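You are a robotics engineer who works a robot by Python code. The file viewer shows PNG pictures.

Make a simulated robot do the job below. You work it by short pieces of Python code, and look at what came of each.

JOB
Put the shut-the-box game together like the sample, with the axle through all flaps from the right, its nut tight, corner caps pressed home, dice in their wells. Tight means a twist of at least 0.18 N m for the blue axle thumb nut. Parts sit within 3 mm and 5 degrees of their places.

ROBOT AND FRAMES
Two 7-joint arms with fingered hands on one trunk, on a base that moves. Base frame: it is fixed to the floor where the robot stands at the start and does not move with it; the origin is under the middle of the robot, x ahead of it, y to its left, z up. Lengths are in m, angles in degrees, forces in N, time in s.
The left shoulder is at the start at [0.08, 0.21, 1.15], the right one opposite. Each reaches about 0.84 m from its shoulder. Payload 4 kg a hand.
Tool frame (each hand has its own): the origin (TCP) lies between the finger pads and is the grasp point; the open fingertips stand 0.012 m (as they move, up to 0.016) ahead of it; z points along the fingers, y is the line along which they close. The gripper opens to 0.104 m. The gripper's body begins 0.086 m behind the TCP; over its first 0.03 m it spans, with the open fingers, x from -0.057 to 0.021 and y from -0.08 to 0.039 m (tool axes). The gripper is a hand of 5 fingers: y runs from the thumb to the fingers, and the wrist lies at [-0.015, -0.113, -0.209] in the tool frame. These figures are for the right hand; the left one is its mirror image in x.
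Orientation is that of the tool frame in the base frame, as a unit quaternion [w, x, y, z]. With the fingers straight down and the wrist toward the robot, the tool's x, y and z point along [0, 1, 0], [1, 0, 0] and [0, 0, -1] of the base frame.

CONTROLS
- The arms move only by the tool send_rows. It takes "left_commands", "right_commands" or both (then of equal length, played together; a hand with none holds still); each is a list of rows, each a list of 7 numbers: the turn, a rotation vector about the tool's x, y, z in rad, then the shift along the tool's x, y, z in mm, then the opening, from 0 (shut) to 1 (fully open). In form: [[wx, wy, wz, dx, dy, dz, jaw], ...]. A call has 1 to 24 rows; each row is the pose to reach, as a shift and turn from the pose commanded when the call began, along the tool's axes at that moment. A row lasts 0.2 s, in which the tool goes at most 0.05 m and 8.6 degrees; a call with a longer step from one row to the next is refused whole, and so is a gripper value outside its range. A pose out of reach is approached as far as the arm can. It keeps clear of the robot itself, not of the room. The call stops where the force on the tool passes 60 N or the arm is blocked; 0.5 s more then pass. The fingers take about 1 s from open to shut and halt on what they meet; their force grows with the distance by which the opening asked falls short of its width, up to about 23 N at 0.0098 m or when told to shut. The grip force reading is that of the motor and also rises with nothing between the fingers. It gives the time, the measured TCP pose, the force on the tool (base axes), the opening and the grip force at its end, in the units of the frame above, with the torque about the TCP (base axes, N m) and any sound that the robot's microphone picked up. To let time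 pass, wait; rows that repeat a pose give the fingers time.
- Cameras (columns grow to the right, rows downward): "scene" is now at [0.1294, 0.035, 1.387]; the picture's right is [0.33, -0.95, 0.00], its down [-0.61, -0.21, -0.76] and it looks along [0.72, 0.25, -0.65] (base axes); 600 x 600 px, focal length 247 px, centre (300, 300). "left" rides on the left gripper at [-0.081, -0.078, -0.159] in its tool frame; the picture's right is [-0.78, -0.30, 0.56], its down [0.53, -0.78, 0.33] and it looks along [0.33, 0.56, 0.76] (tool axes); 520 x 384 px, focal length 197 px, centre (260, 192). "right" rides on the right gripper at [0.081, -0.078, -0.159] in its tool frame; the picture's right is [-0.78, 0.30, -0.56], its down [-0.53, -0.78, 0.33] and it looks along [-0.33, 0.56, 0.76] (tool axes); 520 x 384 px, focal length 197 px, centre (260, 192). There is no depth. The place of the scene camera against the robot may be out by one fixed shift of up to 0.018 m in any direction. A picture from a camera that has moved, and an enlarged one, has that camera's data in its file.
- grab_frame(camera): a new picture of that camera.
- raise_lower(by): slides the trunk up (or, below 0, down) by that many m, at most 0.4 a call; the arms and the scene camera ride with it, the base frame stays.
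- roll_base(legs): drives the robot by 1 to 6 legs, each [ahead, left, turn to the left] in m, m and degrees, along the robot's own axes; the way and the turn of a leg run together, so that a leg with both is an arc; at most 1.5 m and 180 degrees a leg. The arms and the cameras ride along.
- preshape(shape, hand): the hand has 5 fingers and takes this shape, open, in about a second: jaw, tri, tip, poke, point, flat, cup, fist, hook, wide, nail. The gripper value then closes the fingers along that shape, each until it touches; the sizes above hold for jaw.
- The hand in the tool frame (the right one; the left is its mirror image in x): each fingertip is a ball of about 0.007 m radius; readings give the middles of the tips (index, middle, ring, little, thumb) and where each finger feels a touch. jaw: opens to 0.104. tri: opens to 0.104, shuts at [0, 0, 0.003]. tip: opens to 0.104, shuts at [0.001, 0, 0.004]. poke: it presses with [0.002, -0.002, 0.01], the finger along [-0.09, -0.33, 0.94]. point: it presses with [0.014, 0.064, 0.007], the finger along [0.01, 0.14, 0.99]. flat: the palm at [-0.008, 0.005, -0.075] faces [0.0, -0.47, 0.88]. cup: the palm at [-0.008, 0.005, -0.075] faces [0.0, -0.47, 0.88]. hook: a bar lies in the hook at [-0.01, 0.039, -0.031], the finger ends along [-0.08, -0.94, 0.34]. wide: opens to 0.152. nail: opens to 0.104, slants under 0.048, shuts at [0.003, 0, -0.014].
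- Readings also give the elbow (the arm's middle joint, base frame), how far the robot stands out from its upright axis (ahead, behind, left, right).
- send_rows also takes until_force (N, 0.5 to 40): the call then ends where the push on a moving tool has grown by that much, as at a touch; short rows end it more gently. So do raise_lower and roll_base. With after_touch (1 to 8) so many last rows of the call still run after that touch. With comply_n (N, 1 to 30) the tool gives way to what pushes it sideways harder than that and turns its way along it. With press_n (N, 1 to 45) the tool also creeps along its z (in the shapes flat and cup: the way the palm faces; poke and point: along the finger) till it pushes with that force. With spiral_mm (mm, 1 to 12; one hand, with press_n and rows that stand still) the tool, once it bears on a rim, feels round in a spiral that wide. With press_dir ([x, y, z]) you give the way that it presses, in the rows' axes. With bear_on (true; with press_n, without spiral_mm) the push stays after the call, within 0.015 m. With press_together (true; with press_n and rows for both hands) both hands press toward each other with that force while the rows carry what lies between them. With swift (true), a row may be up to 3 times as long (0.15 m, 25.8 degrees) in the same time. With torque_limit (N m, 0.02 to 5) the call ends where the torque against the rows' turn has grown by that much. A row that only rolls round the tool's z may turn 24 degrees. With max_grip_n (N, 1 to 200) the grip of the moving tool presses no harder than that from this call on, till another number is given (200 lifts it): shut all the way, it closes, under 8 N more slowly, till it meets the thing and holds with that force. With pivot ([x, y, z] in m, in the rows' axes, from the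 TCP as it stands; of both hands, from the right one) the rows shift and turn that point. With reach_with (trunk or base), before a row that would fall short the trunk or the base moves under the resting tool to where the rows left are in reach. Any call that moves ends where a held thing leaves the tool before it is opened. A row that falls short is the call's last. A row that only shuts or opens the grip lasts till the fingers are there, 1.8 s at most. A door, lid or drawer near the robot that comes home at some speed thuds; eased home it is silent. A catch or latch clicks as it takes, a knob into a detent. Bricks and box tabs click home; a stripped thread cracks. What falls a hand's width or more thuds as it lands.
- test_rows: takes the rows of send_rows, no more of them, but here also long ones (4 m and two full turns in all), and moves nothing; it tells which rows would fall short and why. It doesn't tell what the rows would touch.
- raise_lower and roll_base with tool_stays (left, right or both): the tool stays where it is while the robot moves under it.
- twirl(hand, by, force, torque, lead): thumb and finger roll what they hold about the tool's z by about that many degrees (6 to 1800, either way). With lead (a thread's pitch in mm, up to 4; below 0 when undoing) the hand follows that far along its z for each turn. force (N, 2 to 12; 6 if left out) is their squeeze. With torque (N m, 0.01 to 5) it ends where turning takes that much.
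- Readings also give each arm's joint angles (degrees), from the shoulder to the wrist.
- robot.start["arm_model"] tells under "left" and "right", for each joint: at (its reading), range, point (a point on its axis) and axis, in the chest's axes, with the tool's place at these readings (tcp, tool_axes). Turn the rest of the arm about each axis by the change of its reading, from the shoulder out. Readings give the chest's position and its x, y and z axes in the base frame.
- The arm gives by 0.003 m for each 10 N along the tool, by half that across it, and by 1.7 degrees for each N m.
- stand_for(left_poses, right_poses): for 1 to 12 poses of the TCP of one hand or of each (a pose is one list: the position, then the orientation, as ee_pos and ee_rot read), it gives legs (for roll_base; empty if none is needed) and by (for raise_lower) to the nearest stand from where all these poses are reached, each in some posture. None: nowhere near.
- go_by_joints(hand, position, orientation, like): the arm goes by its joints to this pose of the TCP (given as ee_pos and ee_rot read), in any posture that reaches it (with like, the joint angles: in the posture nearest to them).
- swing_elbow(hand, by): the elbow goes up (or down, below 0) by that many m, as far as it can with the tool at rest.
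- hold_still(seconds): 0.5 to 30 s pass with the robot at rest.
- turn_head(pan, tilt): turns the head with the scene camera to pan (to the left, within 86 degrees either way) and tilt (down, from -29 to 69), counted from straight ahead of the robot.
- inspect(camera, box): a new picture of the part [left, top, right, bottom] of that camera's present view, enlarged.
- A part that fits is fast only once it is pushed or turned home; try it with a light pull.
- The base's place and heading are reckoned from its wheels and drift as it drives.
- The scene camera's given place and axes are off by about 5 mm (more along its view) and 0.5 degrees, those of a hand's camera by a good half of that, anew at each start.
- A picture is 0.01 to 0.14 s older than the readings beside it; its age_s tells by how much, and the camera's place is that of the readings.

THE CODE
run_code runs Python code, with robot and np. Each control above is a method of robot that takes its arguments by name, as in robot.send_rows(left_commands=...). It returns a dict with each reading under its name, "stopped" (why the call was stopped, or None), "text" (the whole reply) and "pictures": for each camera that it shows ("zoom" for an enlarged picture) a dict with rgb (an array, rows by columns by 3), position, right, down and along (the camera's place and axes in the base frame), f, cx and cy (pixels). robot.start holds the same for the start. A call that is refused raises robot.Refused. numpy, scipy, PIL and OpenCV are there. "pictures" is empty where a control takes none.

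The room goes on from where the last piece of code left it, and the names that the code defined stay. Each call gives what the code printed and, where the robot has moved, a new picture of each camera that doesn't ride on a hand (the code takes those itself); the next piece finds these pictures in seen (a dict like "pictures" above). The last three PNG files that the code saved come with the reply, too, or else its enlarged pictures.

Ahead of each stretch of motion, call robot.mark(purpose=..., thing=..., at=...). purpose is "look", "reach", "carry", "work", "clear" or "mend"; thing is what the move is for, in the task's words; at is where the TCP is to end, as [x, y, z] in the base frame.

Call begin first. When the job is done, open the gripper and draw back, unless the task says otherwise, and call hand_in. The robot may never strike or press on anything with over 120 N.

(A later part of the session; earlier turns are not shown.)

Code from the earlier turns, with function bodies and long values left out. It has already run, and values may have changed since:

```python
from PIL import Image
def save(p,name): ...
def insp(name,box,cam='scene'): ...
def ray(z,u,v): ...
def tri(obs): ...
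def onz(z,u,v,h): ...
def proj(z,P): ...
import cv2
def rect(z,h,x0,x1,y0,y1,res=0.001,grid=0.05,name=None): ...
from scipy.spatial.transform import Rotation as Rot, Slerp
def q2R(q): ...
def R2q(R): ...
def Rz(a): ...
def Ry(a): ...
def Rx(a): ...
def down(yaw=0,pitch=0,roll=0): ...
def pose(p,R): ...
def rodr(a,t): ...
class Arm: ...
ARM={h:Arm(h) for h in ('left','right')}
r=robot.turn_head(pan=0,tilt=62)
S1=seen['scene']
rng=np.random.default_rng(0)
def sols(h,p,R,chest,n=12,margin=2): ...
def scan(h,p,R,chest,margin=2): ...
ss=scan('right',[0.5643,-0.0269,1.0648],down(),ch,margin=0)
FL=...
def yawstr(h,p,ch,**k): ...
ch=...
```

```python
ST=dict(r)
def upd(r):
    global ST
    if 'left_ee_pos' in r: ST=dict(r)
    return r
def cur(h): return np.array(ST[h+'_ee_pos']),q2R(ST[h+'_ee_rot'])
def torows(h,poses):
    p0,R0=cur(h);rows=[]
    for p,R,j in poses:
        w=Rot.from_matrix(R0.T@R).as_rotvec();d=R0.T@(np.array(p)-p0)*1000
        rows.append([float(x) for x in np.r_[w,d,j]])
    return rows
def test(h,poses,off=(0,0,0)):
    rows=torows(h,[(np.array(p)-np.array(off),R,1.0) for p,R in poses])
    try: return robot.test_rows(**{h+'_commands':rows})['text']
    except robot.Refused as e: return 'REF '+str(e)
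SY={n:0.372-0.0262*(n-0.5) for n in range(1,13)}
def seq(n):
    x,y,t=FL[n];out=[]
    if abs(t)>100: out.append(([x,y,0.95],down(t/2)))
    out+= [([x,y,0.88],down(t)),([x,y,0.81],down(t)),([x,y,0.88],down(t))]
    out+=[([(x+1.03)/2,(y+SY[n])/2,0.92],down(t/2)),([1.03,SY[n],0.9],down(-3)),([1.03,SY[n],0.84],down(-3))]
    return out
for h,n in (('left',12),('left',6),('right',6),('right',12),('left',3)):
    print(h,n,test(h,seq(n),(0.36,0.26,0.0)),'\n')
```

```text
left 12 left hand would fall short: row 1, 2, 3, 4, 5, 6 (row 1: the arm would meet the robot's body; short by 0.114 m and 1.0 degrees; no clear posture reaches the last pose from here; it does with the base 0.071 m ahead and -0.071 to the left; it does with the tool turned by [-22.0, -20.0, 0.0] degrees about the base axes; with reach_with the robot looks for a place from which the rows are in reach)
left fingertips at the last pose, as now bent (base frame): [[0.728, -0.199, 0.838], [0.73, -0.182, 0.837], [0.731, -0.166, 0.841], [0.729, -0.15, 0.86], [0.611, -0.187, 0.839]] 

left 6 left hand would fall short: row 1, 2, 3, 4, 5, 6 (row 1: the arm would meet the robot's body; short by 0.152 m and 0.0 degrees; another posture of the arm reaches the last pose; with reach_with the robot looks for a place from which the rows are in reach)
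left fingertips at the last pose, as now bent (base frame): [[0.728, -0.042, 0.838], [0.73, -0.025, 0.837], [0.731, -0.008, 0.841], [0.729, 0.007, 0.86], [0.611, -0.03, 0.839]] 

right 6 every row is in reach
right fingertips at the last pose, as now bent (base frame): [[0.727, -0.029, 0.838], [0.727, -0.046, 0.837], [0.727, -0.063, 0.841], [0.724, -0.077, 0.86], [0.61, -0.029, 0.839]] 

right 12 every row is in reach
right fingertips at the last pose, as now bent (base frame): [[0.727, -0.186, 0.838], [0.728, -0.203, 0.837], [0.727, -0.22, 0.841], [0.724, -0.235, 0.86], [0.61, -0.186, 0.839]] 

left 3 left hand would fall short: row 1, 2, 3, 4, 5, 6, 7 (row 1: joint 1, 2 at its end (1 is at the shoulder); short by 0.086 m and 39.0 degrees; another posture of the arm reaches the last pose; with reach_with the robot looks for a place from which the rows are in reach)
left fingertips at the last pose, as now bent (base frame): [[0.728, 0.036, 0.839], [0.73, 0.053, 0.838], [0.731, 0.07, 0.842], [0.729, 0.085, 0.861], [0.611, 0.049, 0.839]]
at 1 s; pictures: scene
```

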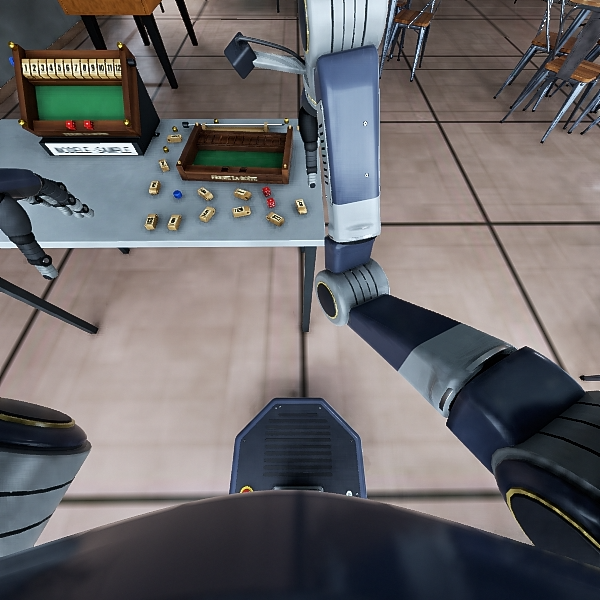

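```python
M=np.diag([1,-1,1.]);MX=np.diag([-1,1,1.])
def testm(h,poses,off):
    ps=[(np.array(p)-np.array(off),R) for p,R in poses]
    if h=='left': ps=[(M@p,M@R@MX) for p,R in ps]
    t=test('right',ps)
    return t.split('\n')[0][:170]
for off in ((0.36,0.26,0.0),(0.38,0.26,0.1),(0.42,0.26,0.1)):
    print(off)
    for n in FL:
        if n==2: continue
        for h in ('left','right'):
            if h=='right' and n in (3,9,7): continue
            s=seq(n)
            if n==8 and h=='right':
                FL[8]=(0.725,0.0,190);s=seq(8);FL[8]=(0.725,0.0,-170)
            print(' ',n,h,testm(h,s,off))
```

```text
(0.36, 0.26, 0.0)
  12 left right hand would fall short: row 1, 2, 3, 5, 6 (row 1: the arm would meet the robot's body; short by 0.049 m and 0.0 degrees; no clear posture reaches the last pose from 
  12 right every row is in reach
  6 left right hand would fall short: row 3 (row 3: the arm would meet the robot's body; short by 0.005 m and 0.0 degrees; another posture of the arm reaches the last pose; with r
  6 right every row is in reach
  5 left every row is in reach
  5 right every row is in reach
  10 left every row is in reach
  10 right every row is in reach
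  11 left every row is in reach
  11 right every row is in reach
  8 left right hand would fall short: row 2, 3, 4, 5 (row 2: joint 4 at its end (1 is at the shoulder); short by 0.007 m and 8.0 degrees; another posture of the arm reaches the la
  8 right right hand would fall short: row 2, 3, 4, 5 (row 2: joint 6, 7 at its end (1 is at the shoulder); short by 0.017 m and 64.0 degrees; another posture of the arm reaches th
  1 left every row is in reach
  1 right every row is in reach
  4 left every row is in reach
  4 right every row is in reach
  3 left every row is in reach
  7 left every row is in reach
  9 left right hand would fall short: row 1, 2, 3, 4 (row 1: joint 4 at its end (1 is at the shoulder); short by 0.048 m and 15.0 degrees; another posture of the arm reaches the l
(0.38, 0.26, 0.1)
  12 left right hand would fall short: row 5, 6 (row 5: joint 4 at its end (1 is at the shoulder); short by 0.009 m and 0.0 degrees; the last pose is in reach with the trunk moved 
  12 right every row is in reach
  6 left every row is in reach
  6 right every row is in reach
  5 left every row is in reach
  5 right every row is in reach
  10 left every row is in reach
  10 right every row is in reach
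  11 left right hand would fall short: row 6 (row 6: joint 4 at its end (1 is at the shoulder); short by 0.029 m and 0.0 degrees; the last pose is in reach with the trunk moved by 
  11 right every row is in reach
  8 left right hand would fall short: row 2, 3, 4, 5 (row 2: joint 4 at its end (1 is at the shoulder); short by 0.009 m and 10.0 degrees; another posture of the arm reaches the l
  8 right right hand would fall short: row 2, 3, 4, 5, 6, 7 (row 2: joint 1 at its end (1 is at the shoulder); short by 0.015 m and 57.0 degrees; another posture of the arm reaches
  1 left every row is in reach
  1 right every row is in reach
  4 left every row is in reach
  4 right every row is in reach
  3 left every row is in reach
  7 left every row is in reach
  9 left right hand would fall short: row 1, 2, 3, 4 (row 1: joint 4 at its end (1 is at the shoulder); short by 0.051 m and 13.0 degrees; another posture of the arm reaches the l
(0.42, 0.26, 0.1)
  12 left every row is in reach
  12 right every row is in reach
  6 left every row is in reach
  6 right every row is in reach
  5 left every row is in reach
  5 right every row is in reach
  10 left every row is in reach
  10 right right hand would fall short: row 1, 2, 3, 4 (row 1: joint 1, 6 at its end (1 is at the shoulder); short by 0.052 m and 10.0 degrees; another posture of the arm reaches th
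  11 left every row is in reach
  11 right every row is in reach
  8 left right hand would fall short: row 3, 4 (row 3: joint 4 at its end (1 is at the shoulder); short by 0.047 m and 0.0 degrees; another posture of the arm reaches the last pos
  8 right right hand would fall short: row 2, 3, 4, 5 (row 2: joint 1, 6 at its end (1 is at the shoulder); short by 0.026 m and 104.0 degrees; another posture of the arm reaches t
  1 left every row is in reach
  1 right every row is in reach
  4 left every row is in reach
  4 right every row is in reach
  3 left every row is in reach
  7 left every row is in reach
  9 left right hand would fall short: row 1, 2, 3 (row 1: joint 4 at its end (1 is at the shoulder); short by 0.011 m and 3.0 degrees; another posture of the arm reaches the last
at 1 s; pictures: scene
```

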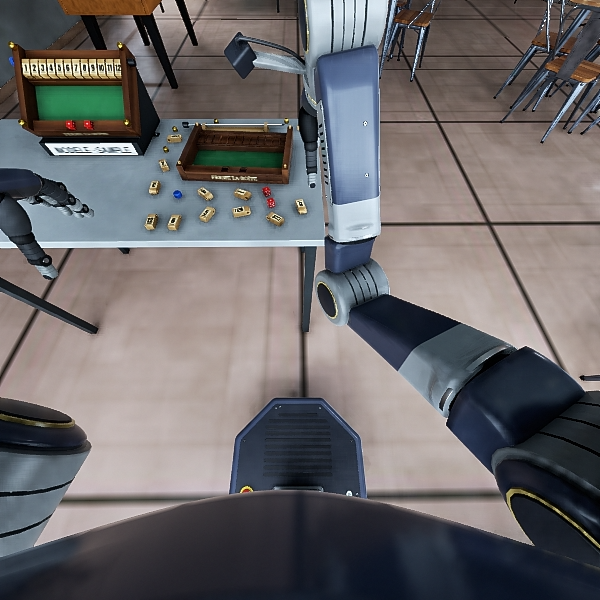

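```python
for off in ((0.42,0.20,0.1),(0.41,0.19,0.08)):
    print(off)
    for n,h in ((12,'left'),(12,'right'),(6,'left'),(6,'right'),(5,'left'),(5,'right'),(10,'left'),(11,'right'),(8,'left'),(8,'right'),(1,'left'),(4,'left'),(3,'left'),(7,'left')):
        print(' ',n,h,testm(h,seq(n),off))
for off in ((0.55,0.30,0.0),(0.55,0.30,0.05),(0.55,0.30,0.1)):
    print(off)
    for n,h in ((2,'right'),(9,'left')):
        print(' ',n,h,testm(h,seq(n),off))
```

```text
(0.42, 0.2, 0.1)
  12 left every row is in reach
  12 right every row is in reach
  6 left every row is in reach
  6 right every row is in reach
  5 left every row is in reach
  5 right every row is in reach
  10 left every row is in reach
  11 right every row is in reach
  8 left every row is in reach
  8 right every row is in reach
  1 left every row is in reach
  4 left every row is in reach
  3 left every row is in reach
  7 left every row is in reach
(0.41, 0.19, 0.08)
  12 left right hand would fall short: row 1 (row 1: the arm would meet the robot's body; short by 0.106 m and 1.0 degrees; another posture of the arm reaches the last pose; with r
  12 right every row is in reach
  6 left right hand would fall short: row 1 (row 1: the arm would meet the robot's body; short by 0.068 m and 0.0 degrees; another posture of the arm reaches the last pose; with r
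  6 right every row is in reach
  5 left every row is in reach
  5 right every row is in reach
  10 left every row is in reach
  11 right every row is in reach
  8 left every row is in reach
  8 right every row is in reach
  1 left every row is in reach
  4 left every row is in reach
  3 left every row is in reach
  7 left every row is in reach
(0.55, 0.3, 0.0)
  2 right every row is in reach
  9 left every row is in reach
(0.55, 0.3, 0.05)
  2 right every row is in reach
  9 left every row is in reach
(0.55, 0.3, 0.1)
  2 right every row is in reach
  9 left every row is in reach
at 1 s; pictures: scene
```

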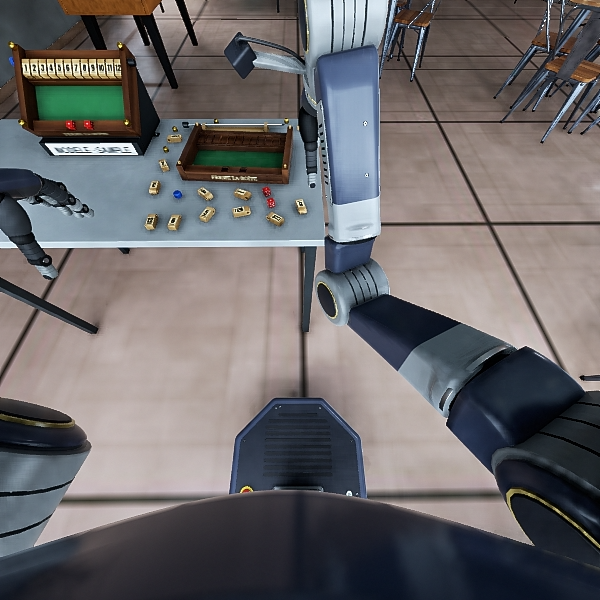

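```python
from scipy.ndimage import gaussian_filter1d
JAW={'left':1.0,'right':1.0}
def plan(h,wps,v=0.04,w=7.5,sm=0.55,start=None):
    """wps: (p,R,jaw[,v]) ; returns a smooth list of row poses"""
    p0,R0=cur(h) if start is None else start[:2]
    P=[np.array(p0)];Rs=[R0];J=[JAW[h] if start is None else start[2]];T=[0.]
    for wp in wps:
        p,R,j=wp[:3];vv=wp[3] if len(wp)>3 else v
        p=np.array(p,float);R=Rs[-1] if R is None else R;j=J[-1] if j is None else j
        c=max(np.linalg.norm(p-P[-1])/vv,np.degrees(Rot.from_matrix(Rs[-1].T@R).magnitude())/w,abs(j-J[-1])/0.2,1e-3)
        P.append(p);Rs.append(R);J.append(j);T.append(T[-1]+c)
    T=np.array(T);pad=2.0*sm;dt=0.05
    ts=np.arange(-pad-2,T[-1]+pad+2,dt);tc=np.clip(ts,0,T[-1])
    Pd=np.stack([np.interp(tc,T,np.array(P)[:,i]) for i in range(3)],1);Jd=np.interp(tc,T,J)
    Q=Slerp(T,Rot.from_matrix(np.array(Rs)))(tc).as_quat()
    for i in range(1,len(Q)):
        if Q[i]@Q[i-1]<0: Q[i]*=-1
    if sm>0:
        Pd=gaussian_filter1d(Pd,sm/dt,axis=0,mode='nearest');Q=gaussian_filter1d(Q,sm/dt,axis=0,mode='nearest')
    t0=-0.7*sm;t1=T[-1]+pad*0.7
    n=max(1,int(np.ceil(t1-t0)));out=[]
    for k in range(1,n+1):
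        i=int(np.argmin(np.abs(ts-(t0+(t1-t0)*k/n))))
        out.append((Pd[i],Rot.from_quat(Q[i]).as_matrix(),float(np.clip(Jd[i],0,1))))
    out[-1]=(P[-1],Rs[-1],J[-1])
    return out
def brief(r,hs=('left','right')):
    for h in hs:
        p,R=cur(h)
        print(h,'p',p,'yaw %.1f'%np.degrees(np.arctan2(R[1,1],R[0,1])),'z',R[:,2].round(3),'F',r.get(h+'_ft_force'),'T',r.get(h+'_wrist_torque'),'w',r.get(h+'_gripper_width'),'g',r.get(h+'_grasp_force'),'q',r.get(h+'_joint angles'))
    ex=[l for l in r['text'].split('\n') if not any(l.startswith(k) for k in ('left_ee','right_ee','left_ft','right_ft','left_wrist','right_wrist','left_gr','right_gr','left_shape','right_shape','left_fingertips','right_fingertips','left_joint','right_joint','left_elbow','right_elbow','trunk travel','robot x','stands out','chest','head pan'))]
    print('  ',r['stopped'],ex)
def run(L=None,R=None,quiet=False,**kw):
    ps={h:list(x) for h,x in (('left',L),('right',R)) if x}
    n=max(len(x) for x in ps.values())
    for h in ps: ps[h]+= [ps[h][-1]]*(n-len(ps[h]))
    k=int(np.ceil(n/24));m=int(np.ceil(n/k))
    for i in range(0,n,m):
        r=upd(robot.send_rows(**{h+'_commands':torows(h,x[i:i+m]) for h,x in ps.items()},**kw))
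        for h,x in ps.items(): JAW[h]=x[i:i+m][-1][2]
        if r['stopped'] or 'short' in r['text']: break
    if not quiet or r['stopped']: brief(r,tuple(ps))
    return r
def go(h,wps,v=0.04,w=7.5,sm=0.55,**kw):
    return run(**{h[0].upper():plan(h,wps,v,w,sm)},**kw)
def chk(h,rows):
    st=max(1,int(np.ceil(len(rows)/24)));rr=rows[::-1][::st][::-1]
    return robot.test_rows(**{h+'_commands':torows(h,rr)})['text'].split('\n')[0]
ch=np.array([0.003,0.002,1.25])
for q in scan('left',[0.32,0.36,0.98],down(-70),ch)[::3]:
    print(q.round(0),ARM['left'].fk(q,True)[2][3]+ch)
print(chk('right',plan('right',[([0.30,-0.32,0.88],down(45),0.7)])))
```

```text
[ -86.  -44.  120.  103.   84. -112.  -69.] [0.0494 0.4106 1.0284]
[ 94.  44. -60. 103. -96. 112. 111.] [0.0494 0.4105 1.0284]
[  96.   48.  -65.  103.   87. -108.  -69.] [0.0383 0.4228 1.042 ]
[-82. -51. 111. 103. -89. 104. 111.] [0.0283 0.4346 1.0572]
[ -80.  -55.  107.  103.   94. -100.  -69.] [0.0195 0.4456 1.0735]
[100.  55. -73. 103. -86. 100. 111.] [0.0195 0.4455 1.0734]
[101.  59. -77. 103.  97. -96. -69.] [0.012  0.4557 1.0908]
[-78. -62.  99. 103. -80.  92. 110.] [0.0059 0.4651 1.1093]
[103.  66. -84. 103. 103. -89. -71.] [0.0011 0.4734 1.1284]
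[103.  70. -87. 103. -74.  85. 108.] [-0.0022  0.4808  1.1483]
[103.  78. -94. 103. 113. -77. -74.] [-0.0046  0.4923  1.1897]
[102.  82. -97. 103. -64.  74. 104.] [-0.0035  0.4964  1.2108]
[ 101.   90. -103.  103.  124.  -67.  -80.] [0.0029 0.5009 1.2531]
[ 100.   93. -106.  103.  -52.   64.   97.] [0.0082 0.5013 1.2739]
[  98.  101. -113.  103.  137.  -58.  -89.] [0.0229 0.4986 1.3142]
[  96.  104. -116.  103.  -38.   56.   88.] [0.0322 0.4954 1.3334]
[  92.  111. -124.  103.  154.  -52. -100.] [0.0542 0.4855 1.369 ]
[  89.  114. -128.  103.  -20.   50.   75.] [0.0667 0.4789 1.3851]
[  17.  120.  136.  103. -110.  -80. -169.] [0.3263 0.2716 1.4122]
[ 14. 117. 131. 103.  73.  84.  10.] [0.3374 0.2592 1.3985]
[  7. 107. 119. 103.  82.  95.   8.] [0.3636 0.2263 1.3498]
[  2.  97. 109. 103.  92. 107.   7.] [0.3778 0.2013 1.2922]
every row is in reach
at 1 s; pictures: scene
```

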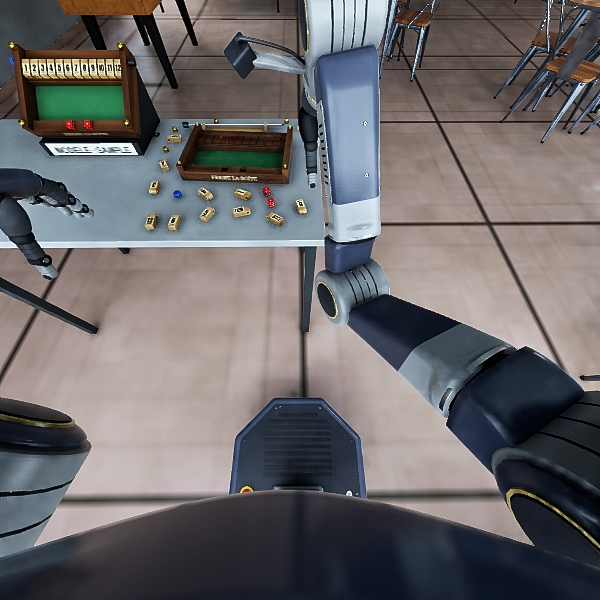

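```python
ss=[q for q in scan('left',[0.39,0.36,0.98],down(-60),ch) if q[1]>0 and q[2]<0 and q[5]<0]
like=min(ss,key=lambda q:abs(q[1]-75));print(like.round(0))
robot.mark(purpose='reach',thing='flaps',at=[0.39,0.36,0.98])
r=upd(robot.raise_lower(by=0.1))
r=upd(robot.go_by_joints(hand='left',position=[0.39,0.36,0.98],orientation=R2q(down(-60)),like=[float(x) for x in like]));brief(r)
robot.mark(purpose='reach',thing='flap 11',at=[0.33,-0.31,0.98])
r=go('right',[([0.33,-0.31,0.98],down(45),1.0)])
```

```text
[ 92.  77. -91.  95. 109. -71. -62.]
left p [0.3899 0.3597 0.98  ] yaw -60.2 z [ 0.002 -0.008 -1.   ] F [0.1, 0.6, -0.6] T [-0.01, 0.01, -0.03] w 0.1037 g 0.1 q [92.9, 74.3, -88.7, 95.9, 106.8, -73.6, -61.7]
right p [ 0.5649 -0.0258  1.1649] yaw -0.1 z [-0.    -0.003 -1.   ] F [-0.1, -0.9, 0.8] T [0.01, -0.01, 0.0] w 0.1038 g 0.1 q [-27.3, 65.7, 4.2, 83.0, -19.9, -112.5, 10.8]
   None ['clock: 11.1']
right p [ 0.3282 -0.3135  0.9808] yaw 44.8 z [ 0.  0. -1.] F [0.0, 0.5, 0.2] T [-0.01, 0.0, -0.01] w 0.1036 g 0.0 q [-12.0, 84.4, 101.8, 119.3, -61.6, -115.5, -150.5]
   None ['clock: 14.7', "right joints allow a turn about the tool's z of: [70.0, -30.0]"]
at 15 s; pictures: scene
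```

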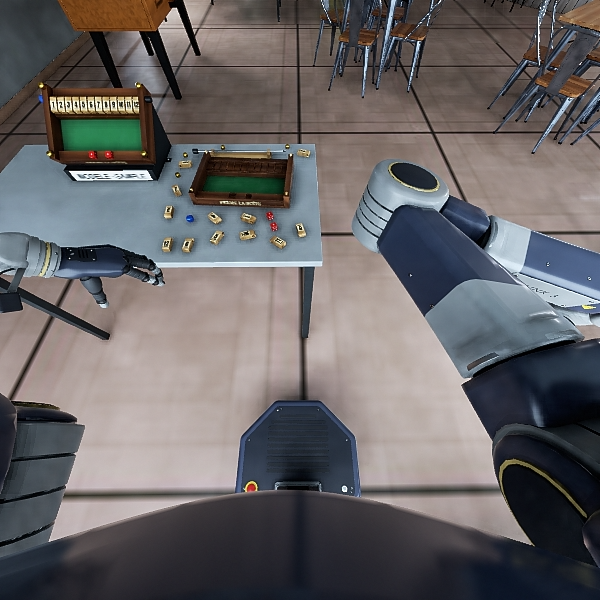

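```python
print(ST['right_elbow'],ST['chest position'])
for q in scan('right',[0.33,-0.31,0.98],down(45),ch,margin=0)[::2]:
    if q[1]>0 and q[5]<0: print(q.round(0),ARM['right'].fk(q,True)[2][3]+ch)
print()
for q in scan('right',[0.27,-0.20,0.96],down(45),ch,margin=0)[::2]:
    if q[1]>0 and q[5]<0: print(q.round(0),ARM['right'].fk(q,True)[2][3]+ch)
FL[11]
print(test('right',seq(11),(0.42,0.2,0)))
```

```text
[0.3683, -0.1288, 1.2298] [0.0025, 0.0008, 1.2505]
[  88.   24.  -48.  119.   63. -113.  -48.] [ 0.0698 -0.3211  0.9709]
[ -13.   85.  102.  119.  -61. -114. -149.] [ 0.367  -0.1222  1.2278]
[ -12.   89.  105.  119.  -65. -111. -152.] [ 0.3694 -0.1272  1.2506]
[ -11.   93.  107.  119.  -68. -107. -153.] [ 0.3702 -0.1336  1.2731]
[ -10.   97.  110.  119.  -71. -103. -155.] [ 0.3695 -0.1413  1.2953]
[  -8.  101.  113.  119.  -74.  -99. -156.] [ 0.3673 -0.1502  1.3169]
[  -6.  105.  116.  119.  -76.  -94. -157.] [ 0.3636 -0.1603  1.3377]
[  -4.  109.  119.  119.  -79.  -90. -158.] [ 0.3584 -0.1715  1.3576]
[  -2.  113.  122.  119.  -81.  -86. -159.] [ 0.3518 -0.1838  1.3765]
[   1.  116.  126.  119.  -84.  -82. -160.] [ 0.3438 -0.197   1.3942]
[   4.  120.  130.  119.  -86.  -77. -160.] [ 0.3345 -0.2109  1.4105]
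[   7.  123.  134.  119.  -89.  -73. -160.] [ 0.3239 -0.2257  1.4254]

[ -38.   81.  118.  140.  -44. -112. -150.] [ 0.3031 -0.0113  1.2126]
[ -36.   85.  119.  140.  -47. -109. -153.] [ 0.3125 -0.0193  1.2346]
[ -34.   89.  121.  140.  -50. -106. -156.] [ 0.3205 -0.029   1.2564]
[ -31.   93.  123.  140.  -52. -102. -159.] [ 0.3272 -0.0405  1.2779]
[ -29.   97.  124.  140.  -55.  -98. -162.] [ 0.3325 -0.0535  1.2988]
[ -26.  101.  127.  140.  -57.  -94. -165.] [ 0.3363 -0.068   1.3191]
[ -23.  105.  129.  140.  -58.  -90. -167.] [ 0.3386 -0.0839  1.3385]
[ -20.  108.  132.  140.  -60.  -86. -170.] [ 0.3394 -0.1011  1.3569]
[  73.  120. -144.  140.  -32.  -11.  115.] [ 0.141  -0.4538  1.4149]
[  77.  117. -140.  140.  -10.  -10.   91.] [ 0.1236 -0.466   1.4013]
[  85.  111. -134.  140.   36.  -12.   40.] [ 0.0894 -0.4854  1.3698]
[  88.  107. -131.  140.   48.  -15.   26.] [ 0.0728 -0.4925  1.3521]
[  91.  104. -128.  140.   56.  -19.   16.] [ 0.0568 -0.4977  1.3334]
[  94.  100. -126.  140.   61.  -23.    9.] [ 0.0413 -0.501   1.3137]
[  97.   96. -124.  140.   64.  -27.    4.] [ 0.0267 -0.5025  1.2933]
[ 102.   88. -120.  140.   67.  -36.   -4.] [ 0.     -0.4996  1.2506]
[ 107.   80. -118.  140.   68.  -44.   -9.] [-0.0224 -0.4891  1.2067]
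right hand would fall short: row 2, 3 (row 2: joint 3 at its end (1 is at the shoulder); short by 0.062 m and 0.0 degrees; another posture of the arm reaches the last pose; with reach_with the robot looks for a place from which the rows are in reach)
right fingertips at the last pose, as now bent (base frame): [[0.668, -0.096, 0.837], [0.668, -0.113, 0.836], [0.667, -0.13, 0.84], [0.664, -0.145, 0.859], [0.551, -0.097, 0.838]]
at 15 s; pictures: scene
```

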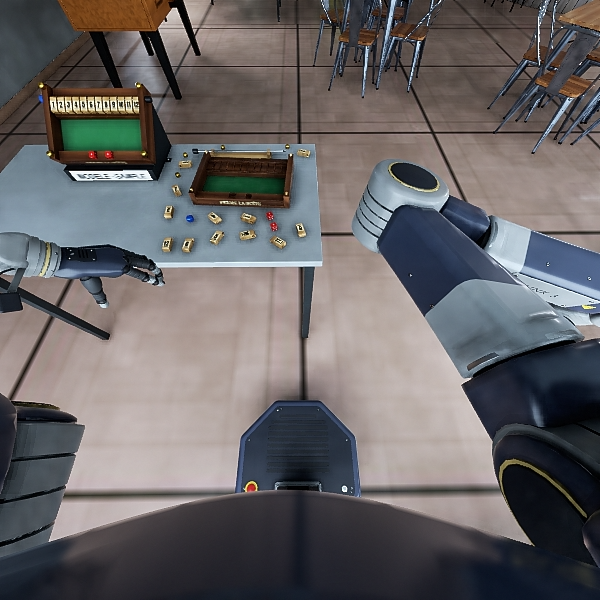

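```python
tp=[0.38,-0.23,0.97]
ss=[q for q in scan('right',tp,down(45),ch) if q[1]>0 and q[2]<0 and q[5]<0]
like=min(ss,key=lambda q:abs(q[1]-80));print(like.round(0))
robot.mark(purpose='mend',thing='right arm posture for the flaps',at=tp)
r=upd(robot.go_by_joints(hand='right',position=tp,orientation=R2q(down(45)),like=[float(x) for x in like]));brief(r)
robot.mark(purpose='reach',thing='flaps',at=[0.80,-0.03,0.97])
r=upd(robot.preshape(shape='tip',hand='right'));r=upd(robot.preshape(shape='tip',hand='left'));print(r['text'])
```

```text
[  88.   78. -101.  120.   83.  -50.  -14.]
left p [0.3893 0.3591 0.9809] yaw -60.2 z [ 0.001 -0.004 -1.   ] F [0.7, -1.4, -0.3] T [0.01, -0.04, -0.02] w 0.1037 g 0.0 q [92.7, 74.3, -88.7, 95.6, 106.7, -73.5, -61.8]
right p [ 0.3789 -0.2321  0.9698] yaw 45.1 z [-0.005 -0.002 -1.   ] F [0.3, 0.4, 0.1] T [0.03, 0.0, -0.03] w 0.1036 g 0.2 q [88.6, 75.6, -100.1, 120.1, 81.5, -52.9, -15.1]
   None ['clock: 21.9']
clock: 23.7
left_ee_pos: [0.3893, 0.3592, 0.981]
left_ee_rot: [0.002, 0.966, 0.257, 0.0]
left_ft_force: [0.0, 0.0, 0.2]
left_wrist_torque: [0.0, -0.01, -0.01]
left_gripper_width: 0.1033
left_grasp_force: 0.1
left_shape: tip
left_fingertips: [[-0.0001, 0.0588, 0.0028], [0.009, -0.0027, -0.0435], [0.0248, -0.0069, -0.0494], [0.0358, -0.0088, -0.0551], [-0.0001, -0.059, 0.0019]]
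left_joint angles: [92.7, 74.3, -88.7, 95.6, 106.8, -73.6, -61.8]
left_elbow: [0.0478, 0.4977, 1.1697]
right_ee_pos: [0.3794, -0.2312, 0.9707]
right_ee_rot: [-0.001, 0.381, 0.924, -0.002]
right_ft_force: [0.5, -0.4, -0.4]
right_wrist_torque: [0.04, 0.0, -0.04]
right_gripper_width: 0.1038
right_grasp_force: 0.0
right_shape: tip
right_fingertips: [[0.0001, 0.0576, 0.0017], [-0.009, -0.0042, -0.0472], [-0.0257, -0.0079, -0.0551], [-0.0362, -0.0072, -0.0618], [-0.0007, -0.06, 0.0018]]
right_joint angles: [88.3, 75.5, -100.0, 120.0, 81.4, -52.9, -15.0]
right_elbow: [0.0711, -0.5006, 1.1776]
trunk travel left (down, up): [-0.625, 0.215]
robot x, y, heading: [0.0026, 0.0011, 0.2]
stands out: [0.455, 0.27, 0.556, 0.573]
chest position: [0.0005, 0.0001, 1.2525]
chest axes: [[1.0, 0.0, -0.0015], [0.0, 1.0, -0.0003], [0.0015, 0.0003, 1.0]]
head pan, tilt: [-0.1, 61.9]
at 24 s; pictures: scene
```

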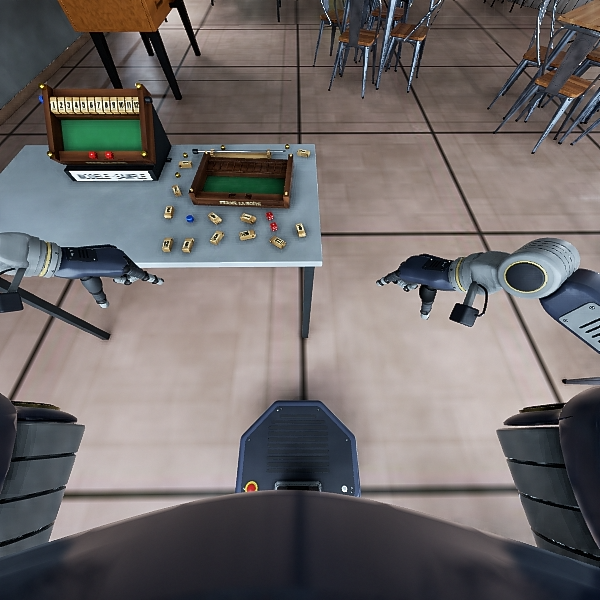

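```python
def zoom(cam,box):
    z=robot.inspect(camera=cam,box=[float(b) for b in box])['pictures']['zoom'];return z
FAR={'box':zoom('scene',[185,130,305,250]),'sample':zoom('scene',[35,70,175,210]),'dice':zoom('scene',[75,130,125,180])}
save(FAR['dice'],'a.png')
robot.mark(purpose='reach',thing='flaps on the table',at=[0.80,-0.03,0.97])
r=upd(robot.roll_base(legs=[[0.42,0.20,0]]));print(r['text'])
```

```text
clock: 27.0
left_ee_pos: [0.8232, 0.5498, 0.9797]
left_ee_rot: [0.002, 0.968, 0.249, -0.001]
left_ft_force: [-0.5, -0.2, 0.4]
left_wrist_torque: [-0.02, 0.03, 0.0]
left_gripper_width: 0.1041
left_grasp_force: 0.1
left_shape: tip
left_fingertips: [[-0.0006, 0.0586, 0.0022], [0.0098, -0.0038, -0.0474], [0.0252, -0.0073, -0.0547], [0.0372, -0.0079, -0.0608], [0.0, -0.0597, 0.0019]]
left_joint angles: [92.6, 74.3, -88.7, 95.6, 106.7, -73.6, -61.8]
left_elbow: [0.4817, 0.6938, 1.1694]
right_ee_pos: [0.8048, -0.0387, 0.9685]
right_ee_rot: [-0.001, 0.389, 0.921, -0.002]
right_ft_force: [-0.3, -0.6, -0.3]
right_wrist_torque: [-0.03, 0.01, 0.03]
right_gripper_width: 0.1038
right_grasp_force: 0.1
right_shape: tip
right_fingertips: [[0.0001, 0.0576, 0.0017], [-0.009, -0.0042, -0.0472], [-0.0257, -0.0079, -0.0551], [-0.0362, -0.0072, -0.0618], [-0.0007, -0.06, 0.0018]]
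right_joint angles: [88.2, 75.5, -100.0, 119.9, 81.4, -52.9, -15.0]
right_elbow: [0.4871, -0.3058, 1.1791]
trunk travel left (down, up): [-0.627, 0.213]
robot x, y, heading: [0.426, 0.1992, -0.9]
stands out: [0.457, 0.27, 0.556, 0.573]
chest position: [0.429, 0.1984, 1.2511]
chest axes: [[0.9999, -0.016, -0.0023], [0.016, 0.9999, -0.0005], [0.0024, 0.0005, 1.0]]
head pan, tilt: [-0.1, 61.9]
at 27 s; pictures: scene, a.png
```

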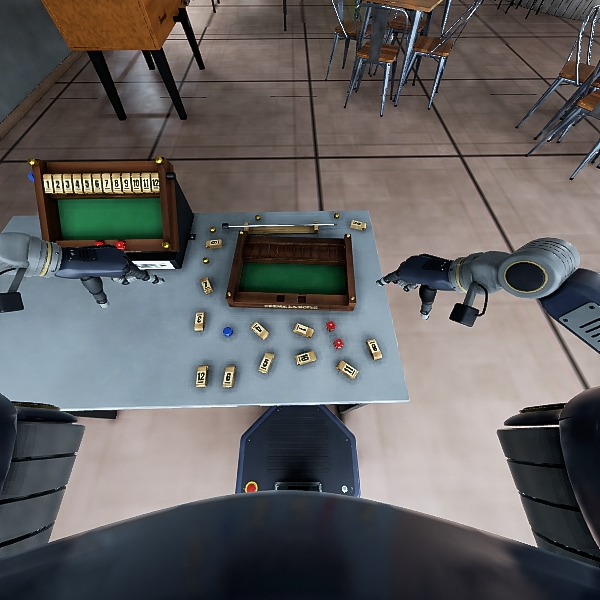

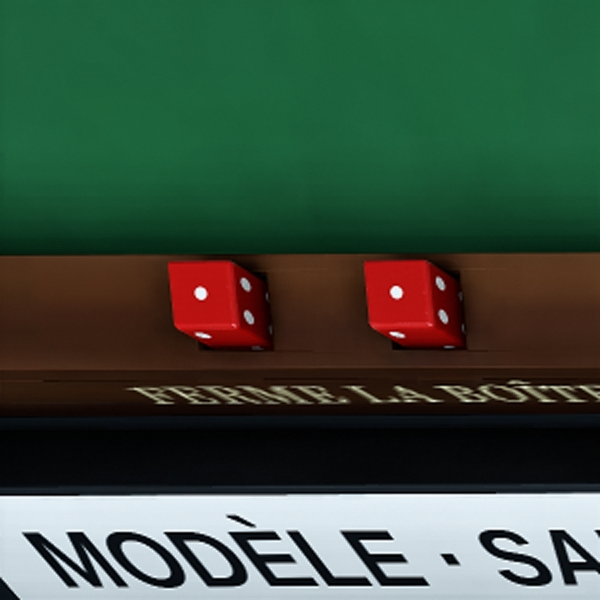

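```python
SA=zoom('scene',[220,200,370,350]);save(SA,'a.png')
LA=robot.grab_frame(camera='left')['pictures']['left'];save(LA,'b.png')
RA=robot.grab_frame(camera='right')['pictures']['right'];save(RA,'c.png')
for z in (SA,LA,RA): print({k:v for k,v in z.items() if k!='rgb'})
```

```text
{'position': array([0.5343, 0.1976, 1.4547]), 'right': array([-0.0174, -0.9998,  0.0005]), 'down': array([-0.8833,  0.0151, -0.4685]), 'along': array([ 0.4684, -0.0086, -0.8835]), 'f': 987.5, 'cx': 320.0, 'cy': 400.0, 'age_s': 0.018}
{'position': array([0.7159, 0.5825, 1.1391]), 'right': array([-0.8238, -0.1198, -0.5542]), 'down': array([ 0.0906,  0.937 , -0.3374]), 'along': array([ 0.5596, -0.3281, -0.761 ]), 'f': 196.9, 'cx': 260.0, 'cy': 192.0, 'age_s': 0.04}
{'position': array([ 0.6926, -0.034 ,  1.1296]), 'right': array([ 0.7564, -0.3484,  0.5537]), 'down': array([-0.1851, -0.9257, -0.3298]), 'along': array([ 0.6274,  0.147 , -0.7647]), 'f': 196.9, 'cx': 260.0, 'cy': 192.0, 'age_s': 0.044}
at 27 s; pictures: a.png, b.png, c.png
```

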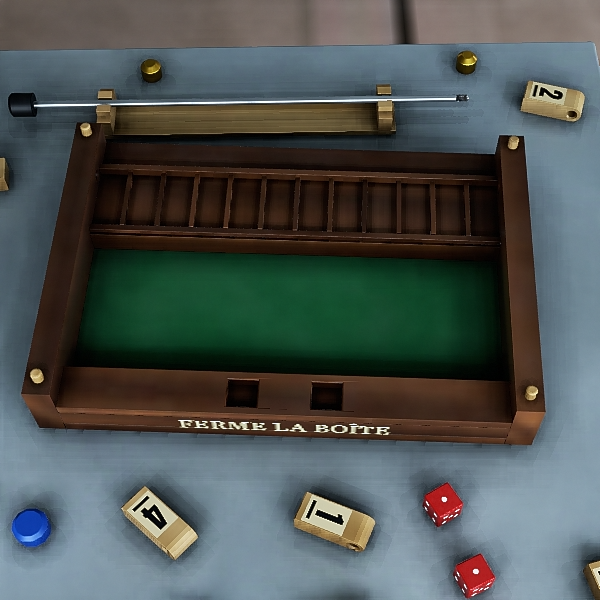

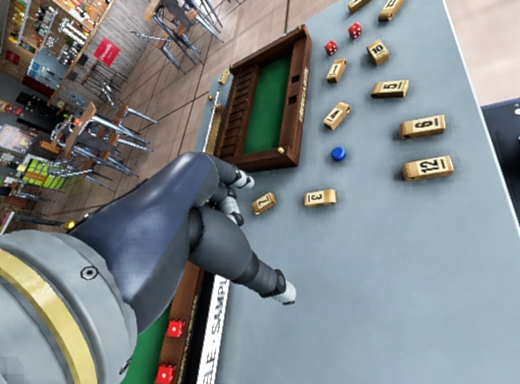

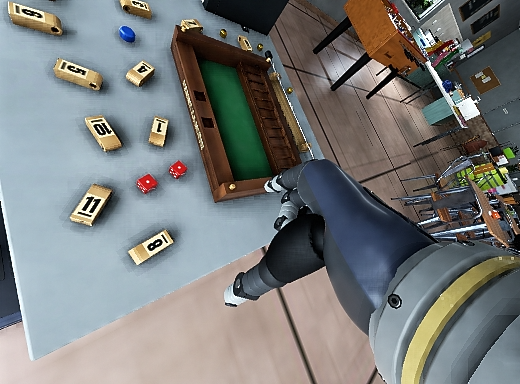

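```python
def gam(z,g=0.6): return (255*(z['rgb']/255.)**g).astype(np.uint8)
def sv(z,name,g=1.0,s=1):
    im=gam(z,g) if g!=1 else z['rgb']
    if s!=1: im=cv2.resize(im,None,fx=s,fy=s,interpolation=cv2.INTER_CUBIC)
    Image.fromarray(im).save(name)
A1=zoom('scene',[230,215,290,275]);sv(A1,'a.png',0.6,1.5)
A2=zoom('scene',[300,215,360,275]);sv(A2,'b.png',0.6,1.5)
A3=zoom('right',[205,30,305,105]);sv(A3,'c.png',0.6,2)
```

```text
at 27 s; pictures: a.png, b.png, c.png
```

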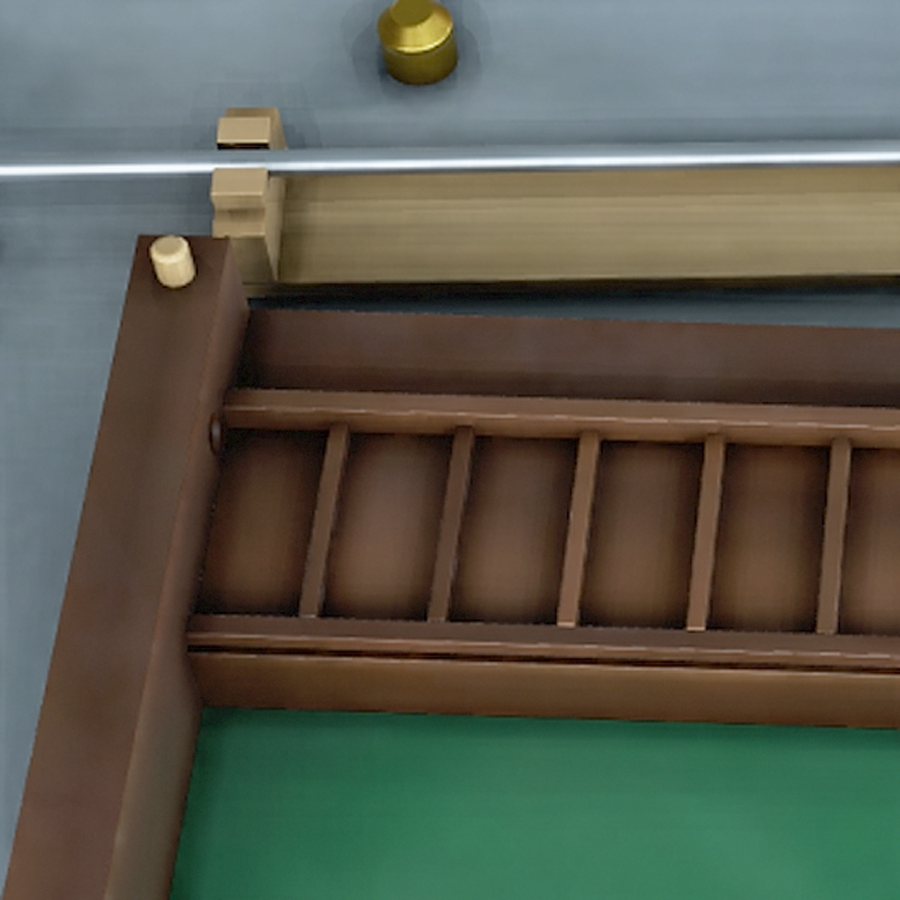

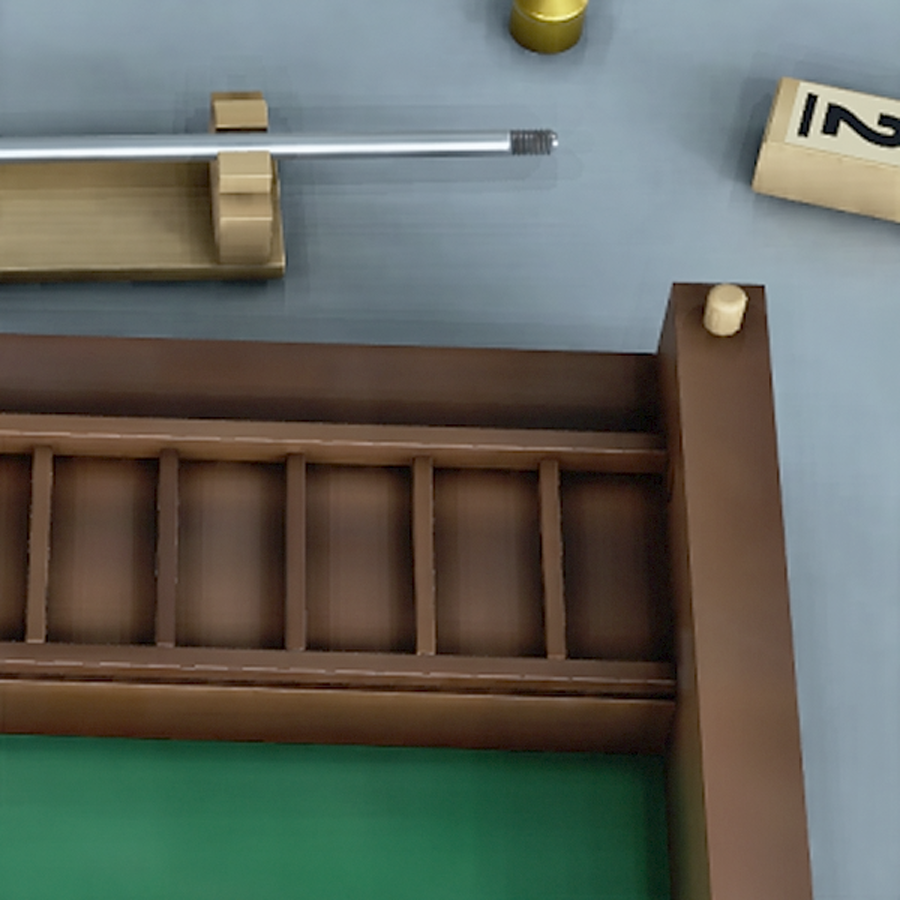

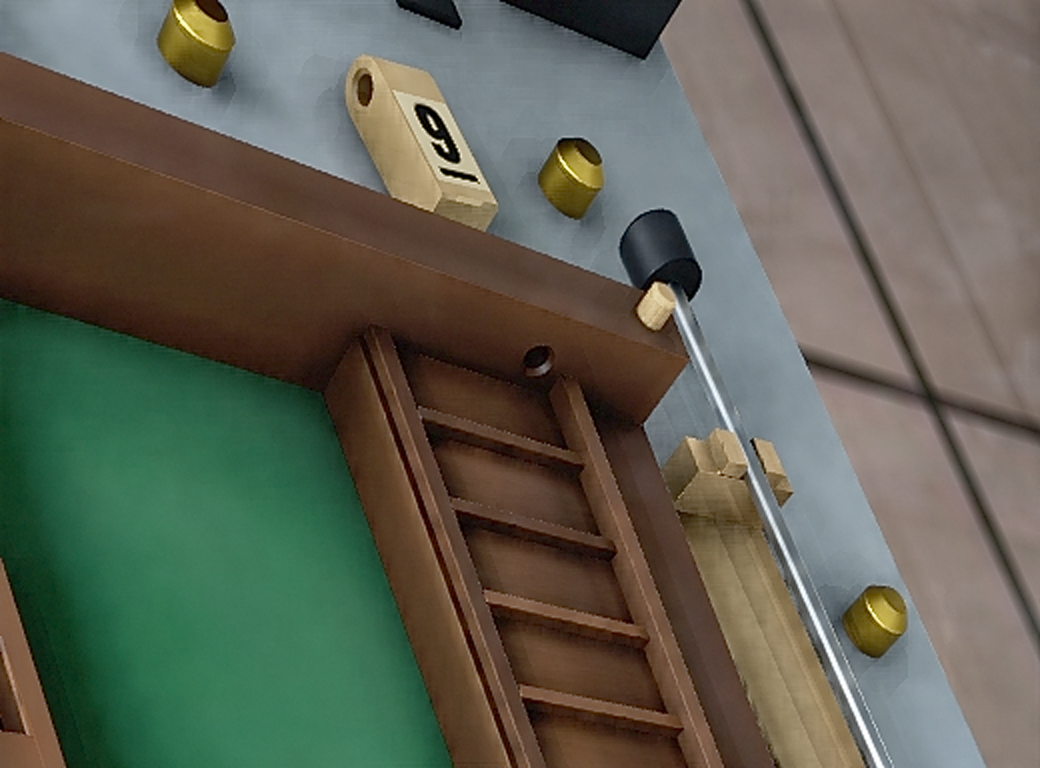

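```python
B1=zoom('right',[50,170,140,237]);sv(B1,'a.png',0.8,2)
B2=zoom('scene',[320,335,390,405]);sv(B2,'b.png',0.8,1.5)
B3=zoom('left',[380,105,480,185]);sv(B3,'c.png',0.8,2)
```

```text
at 27 s; pictures: a.png, b.png, c.png
```

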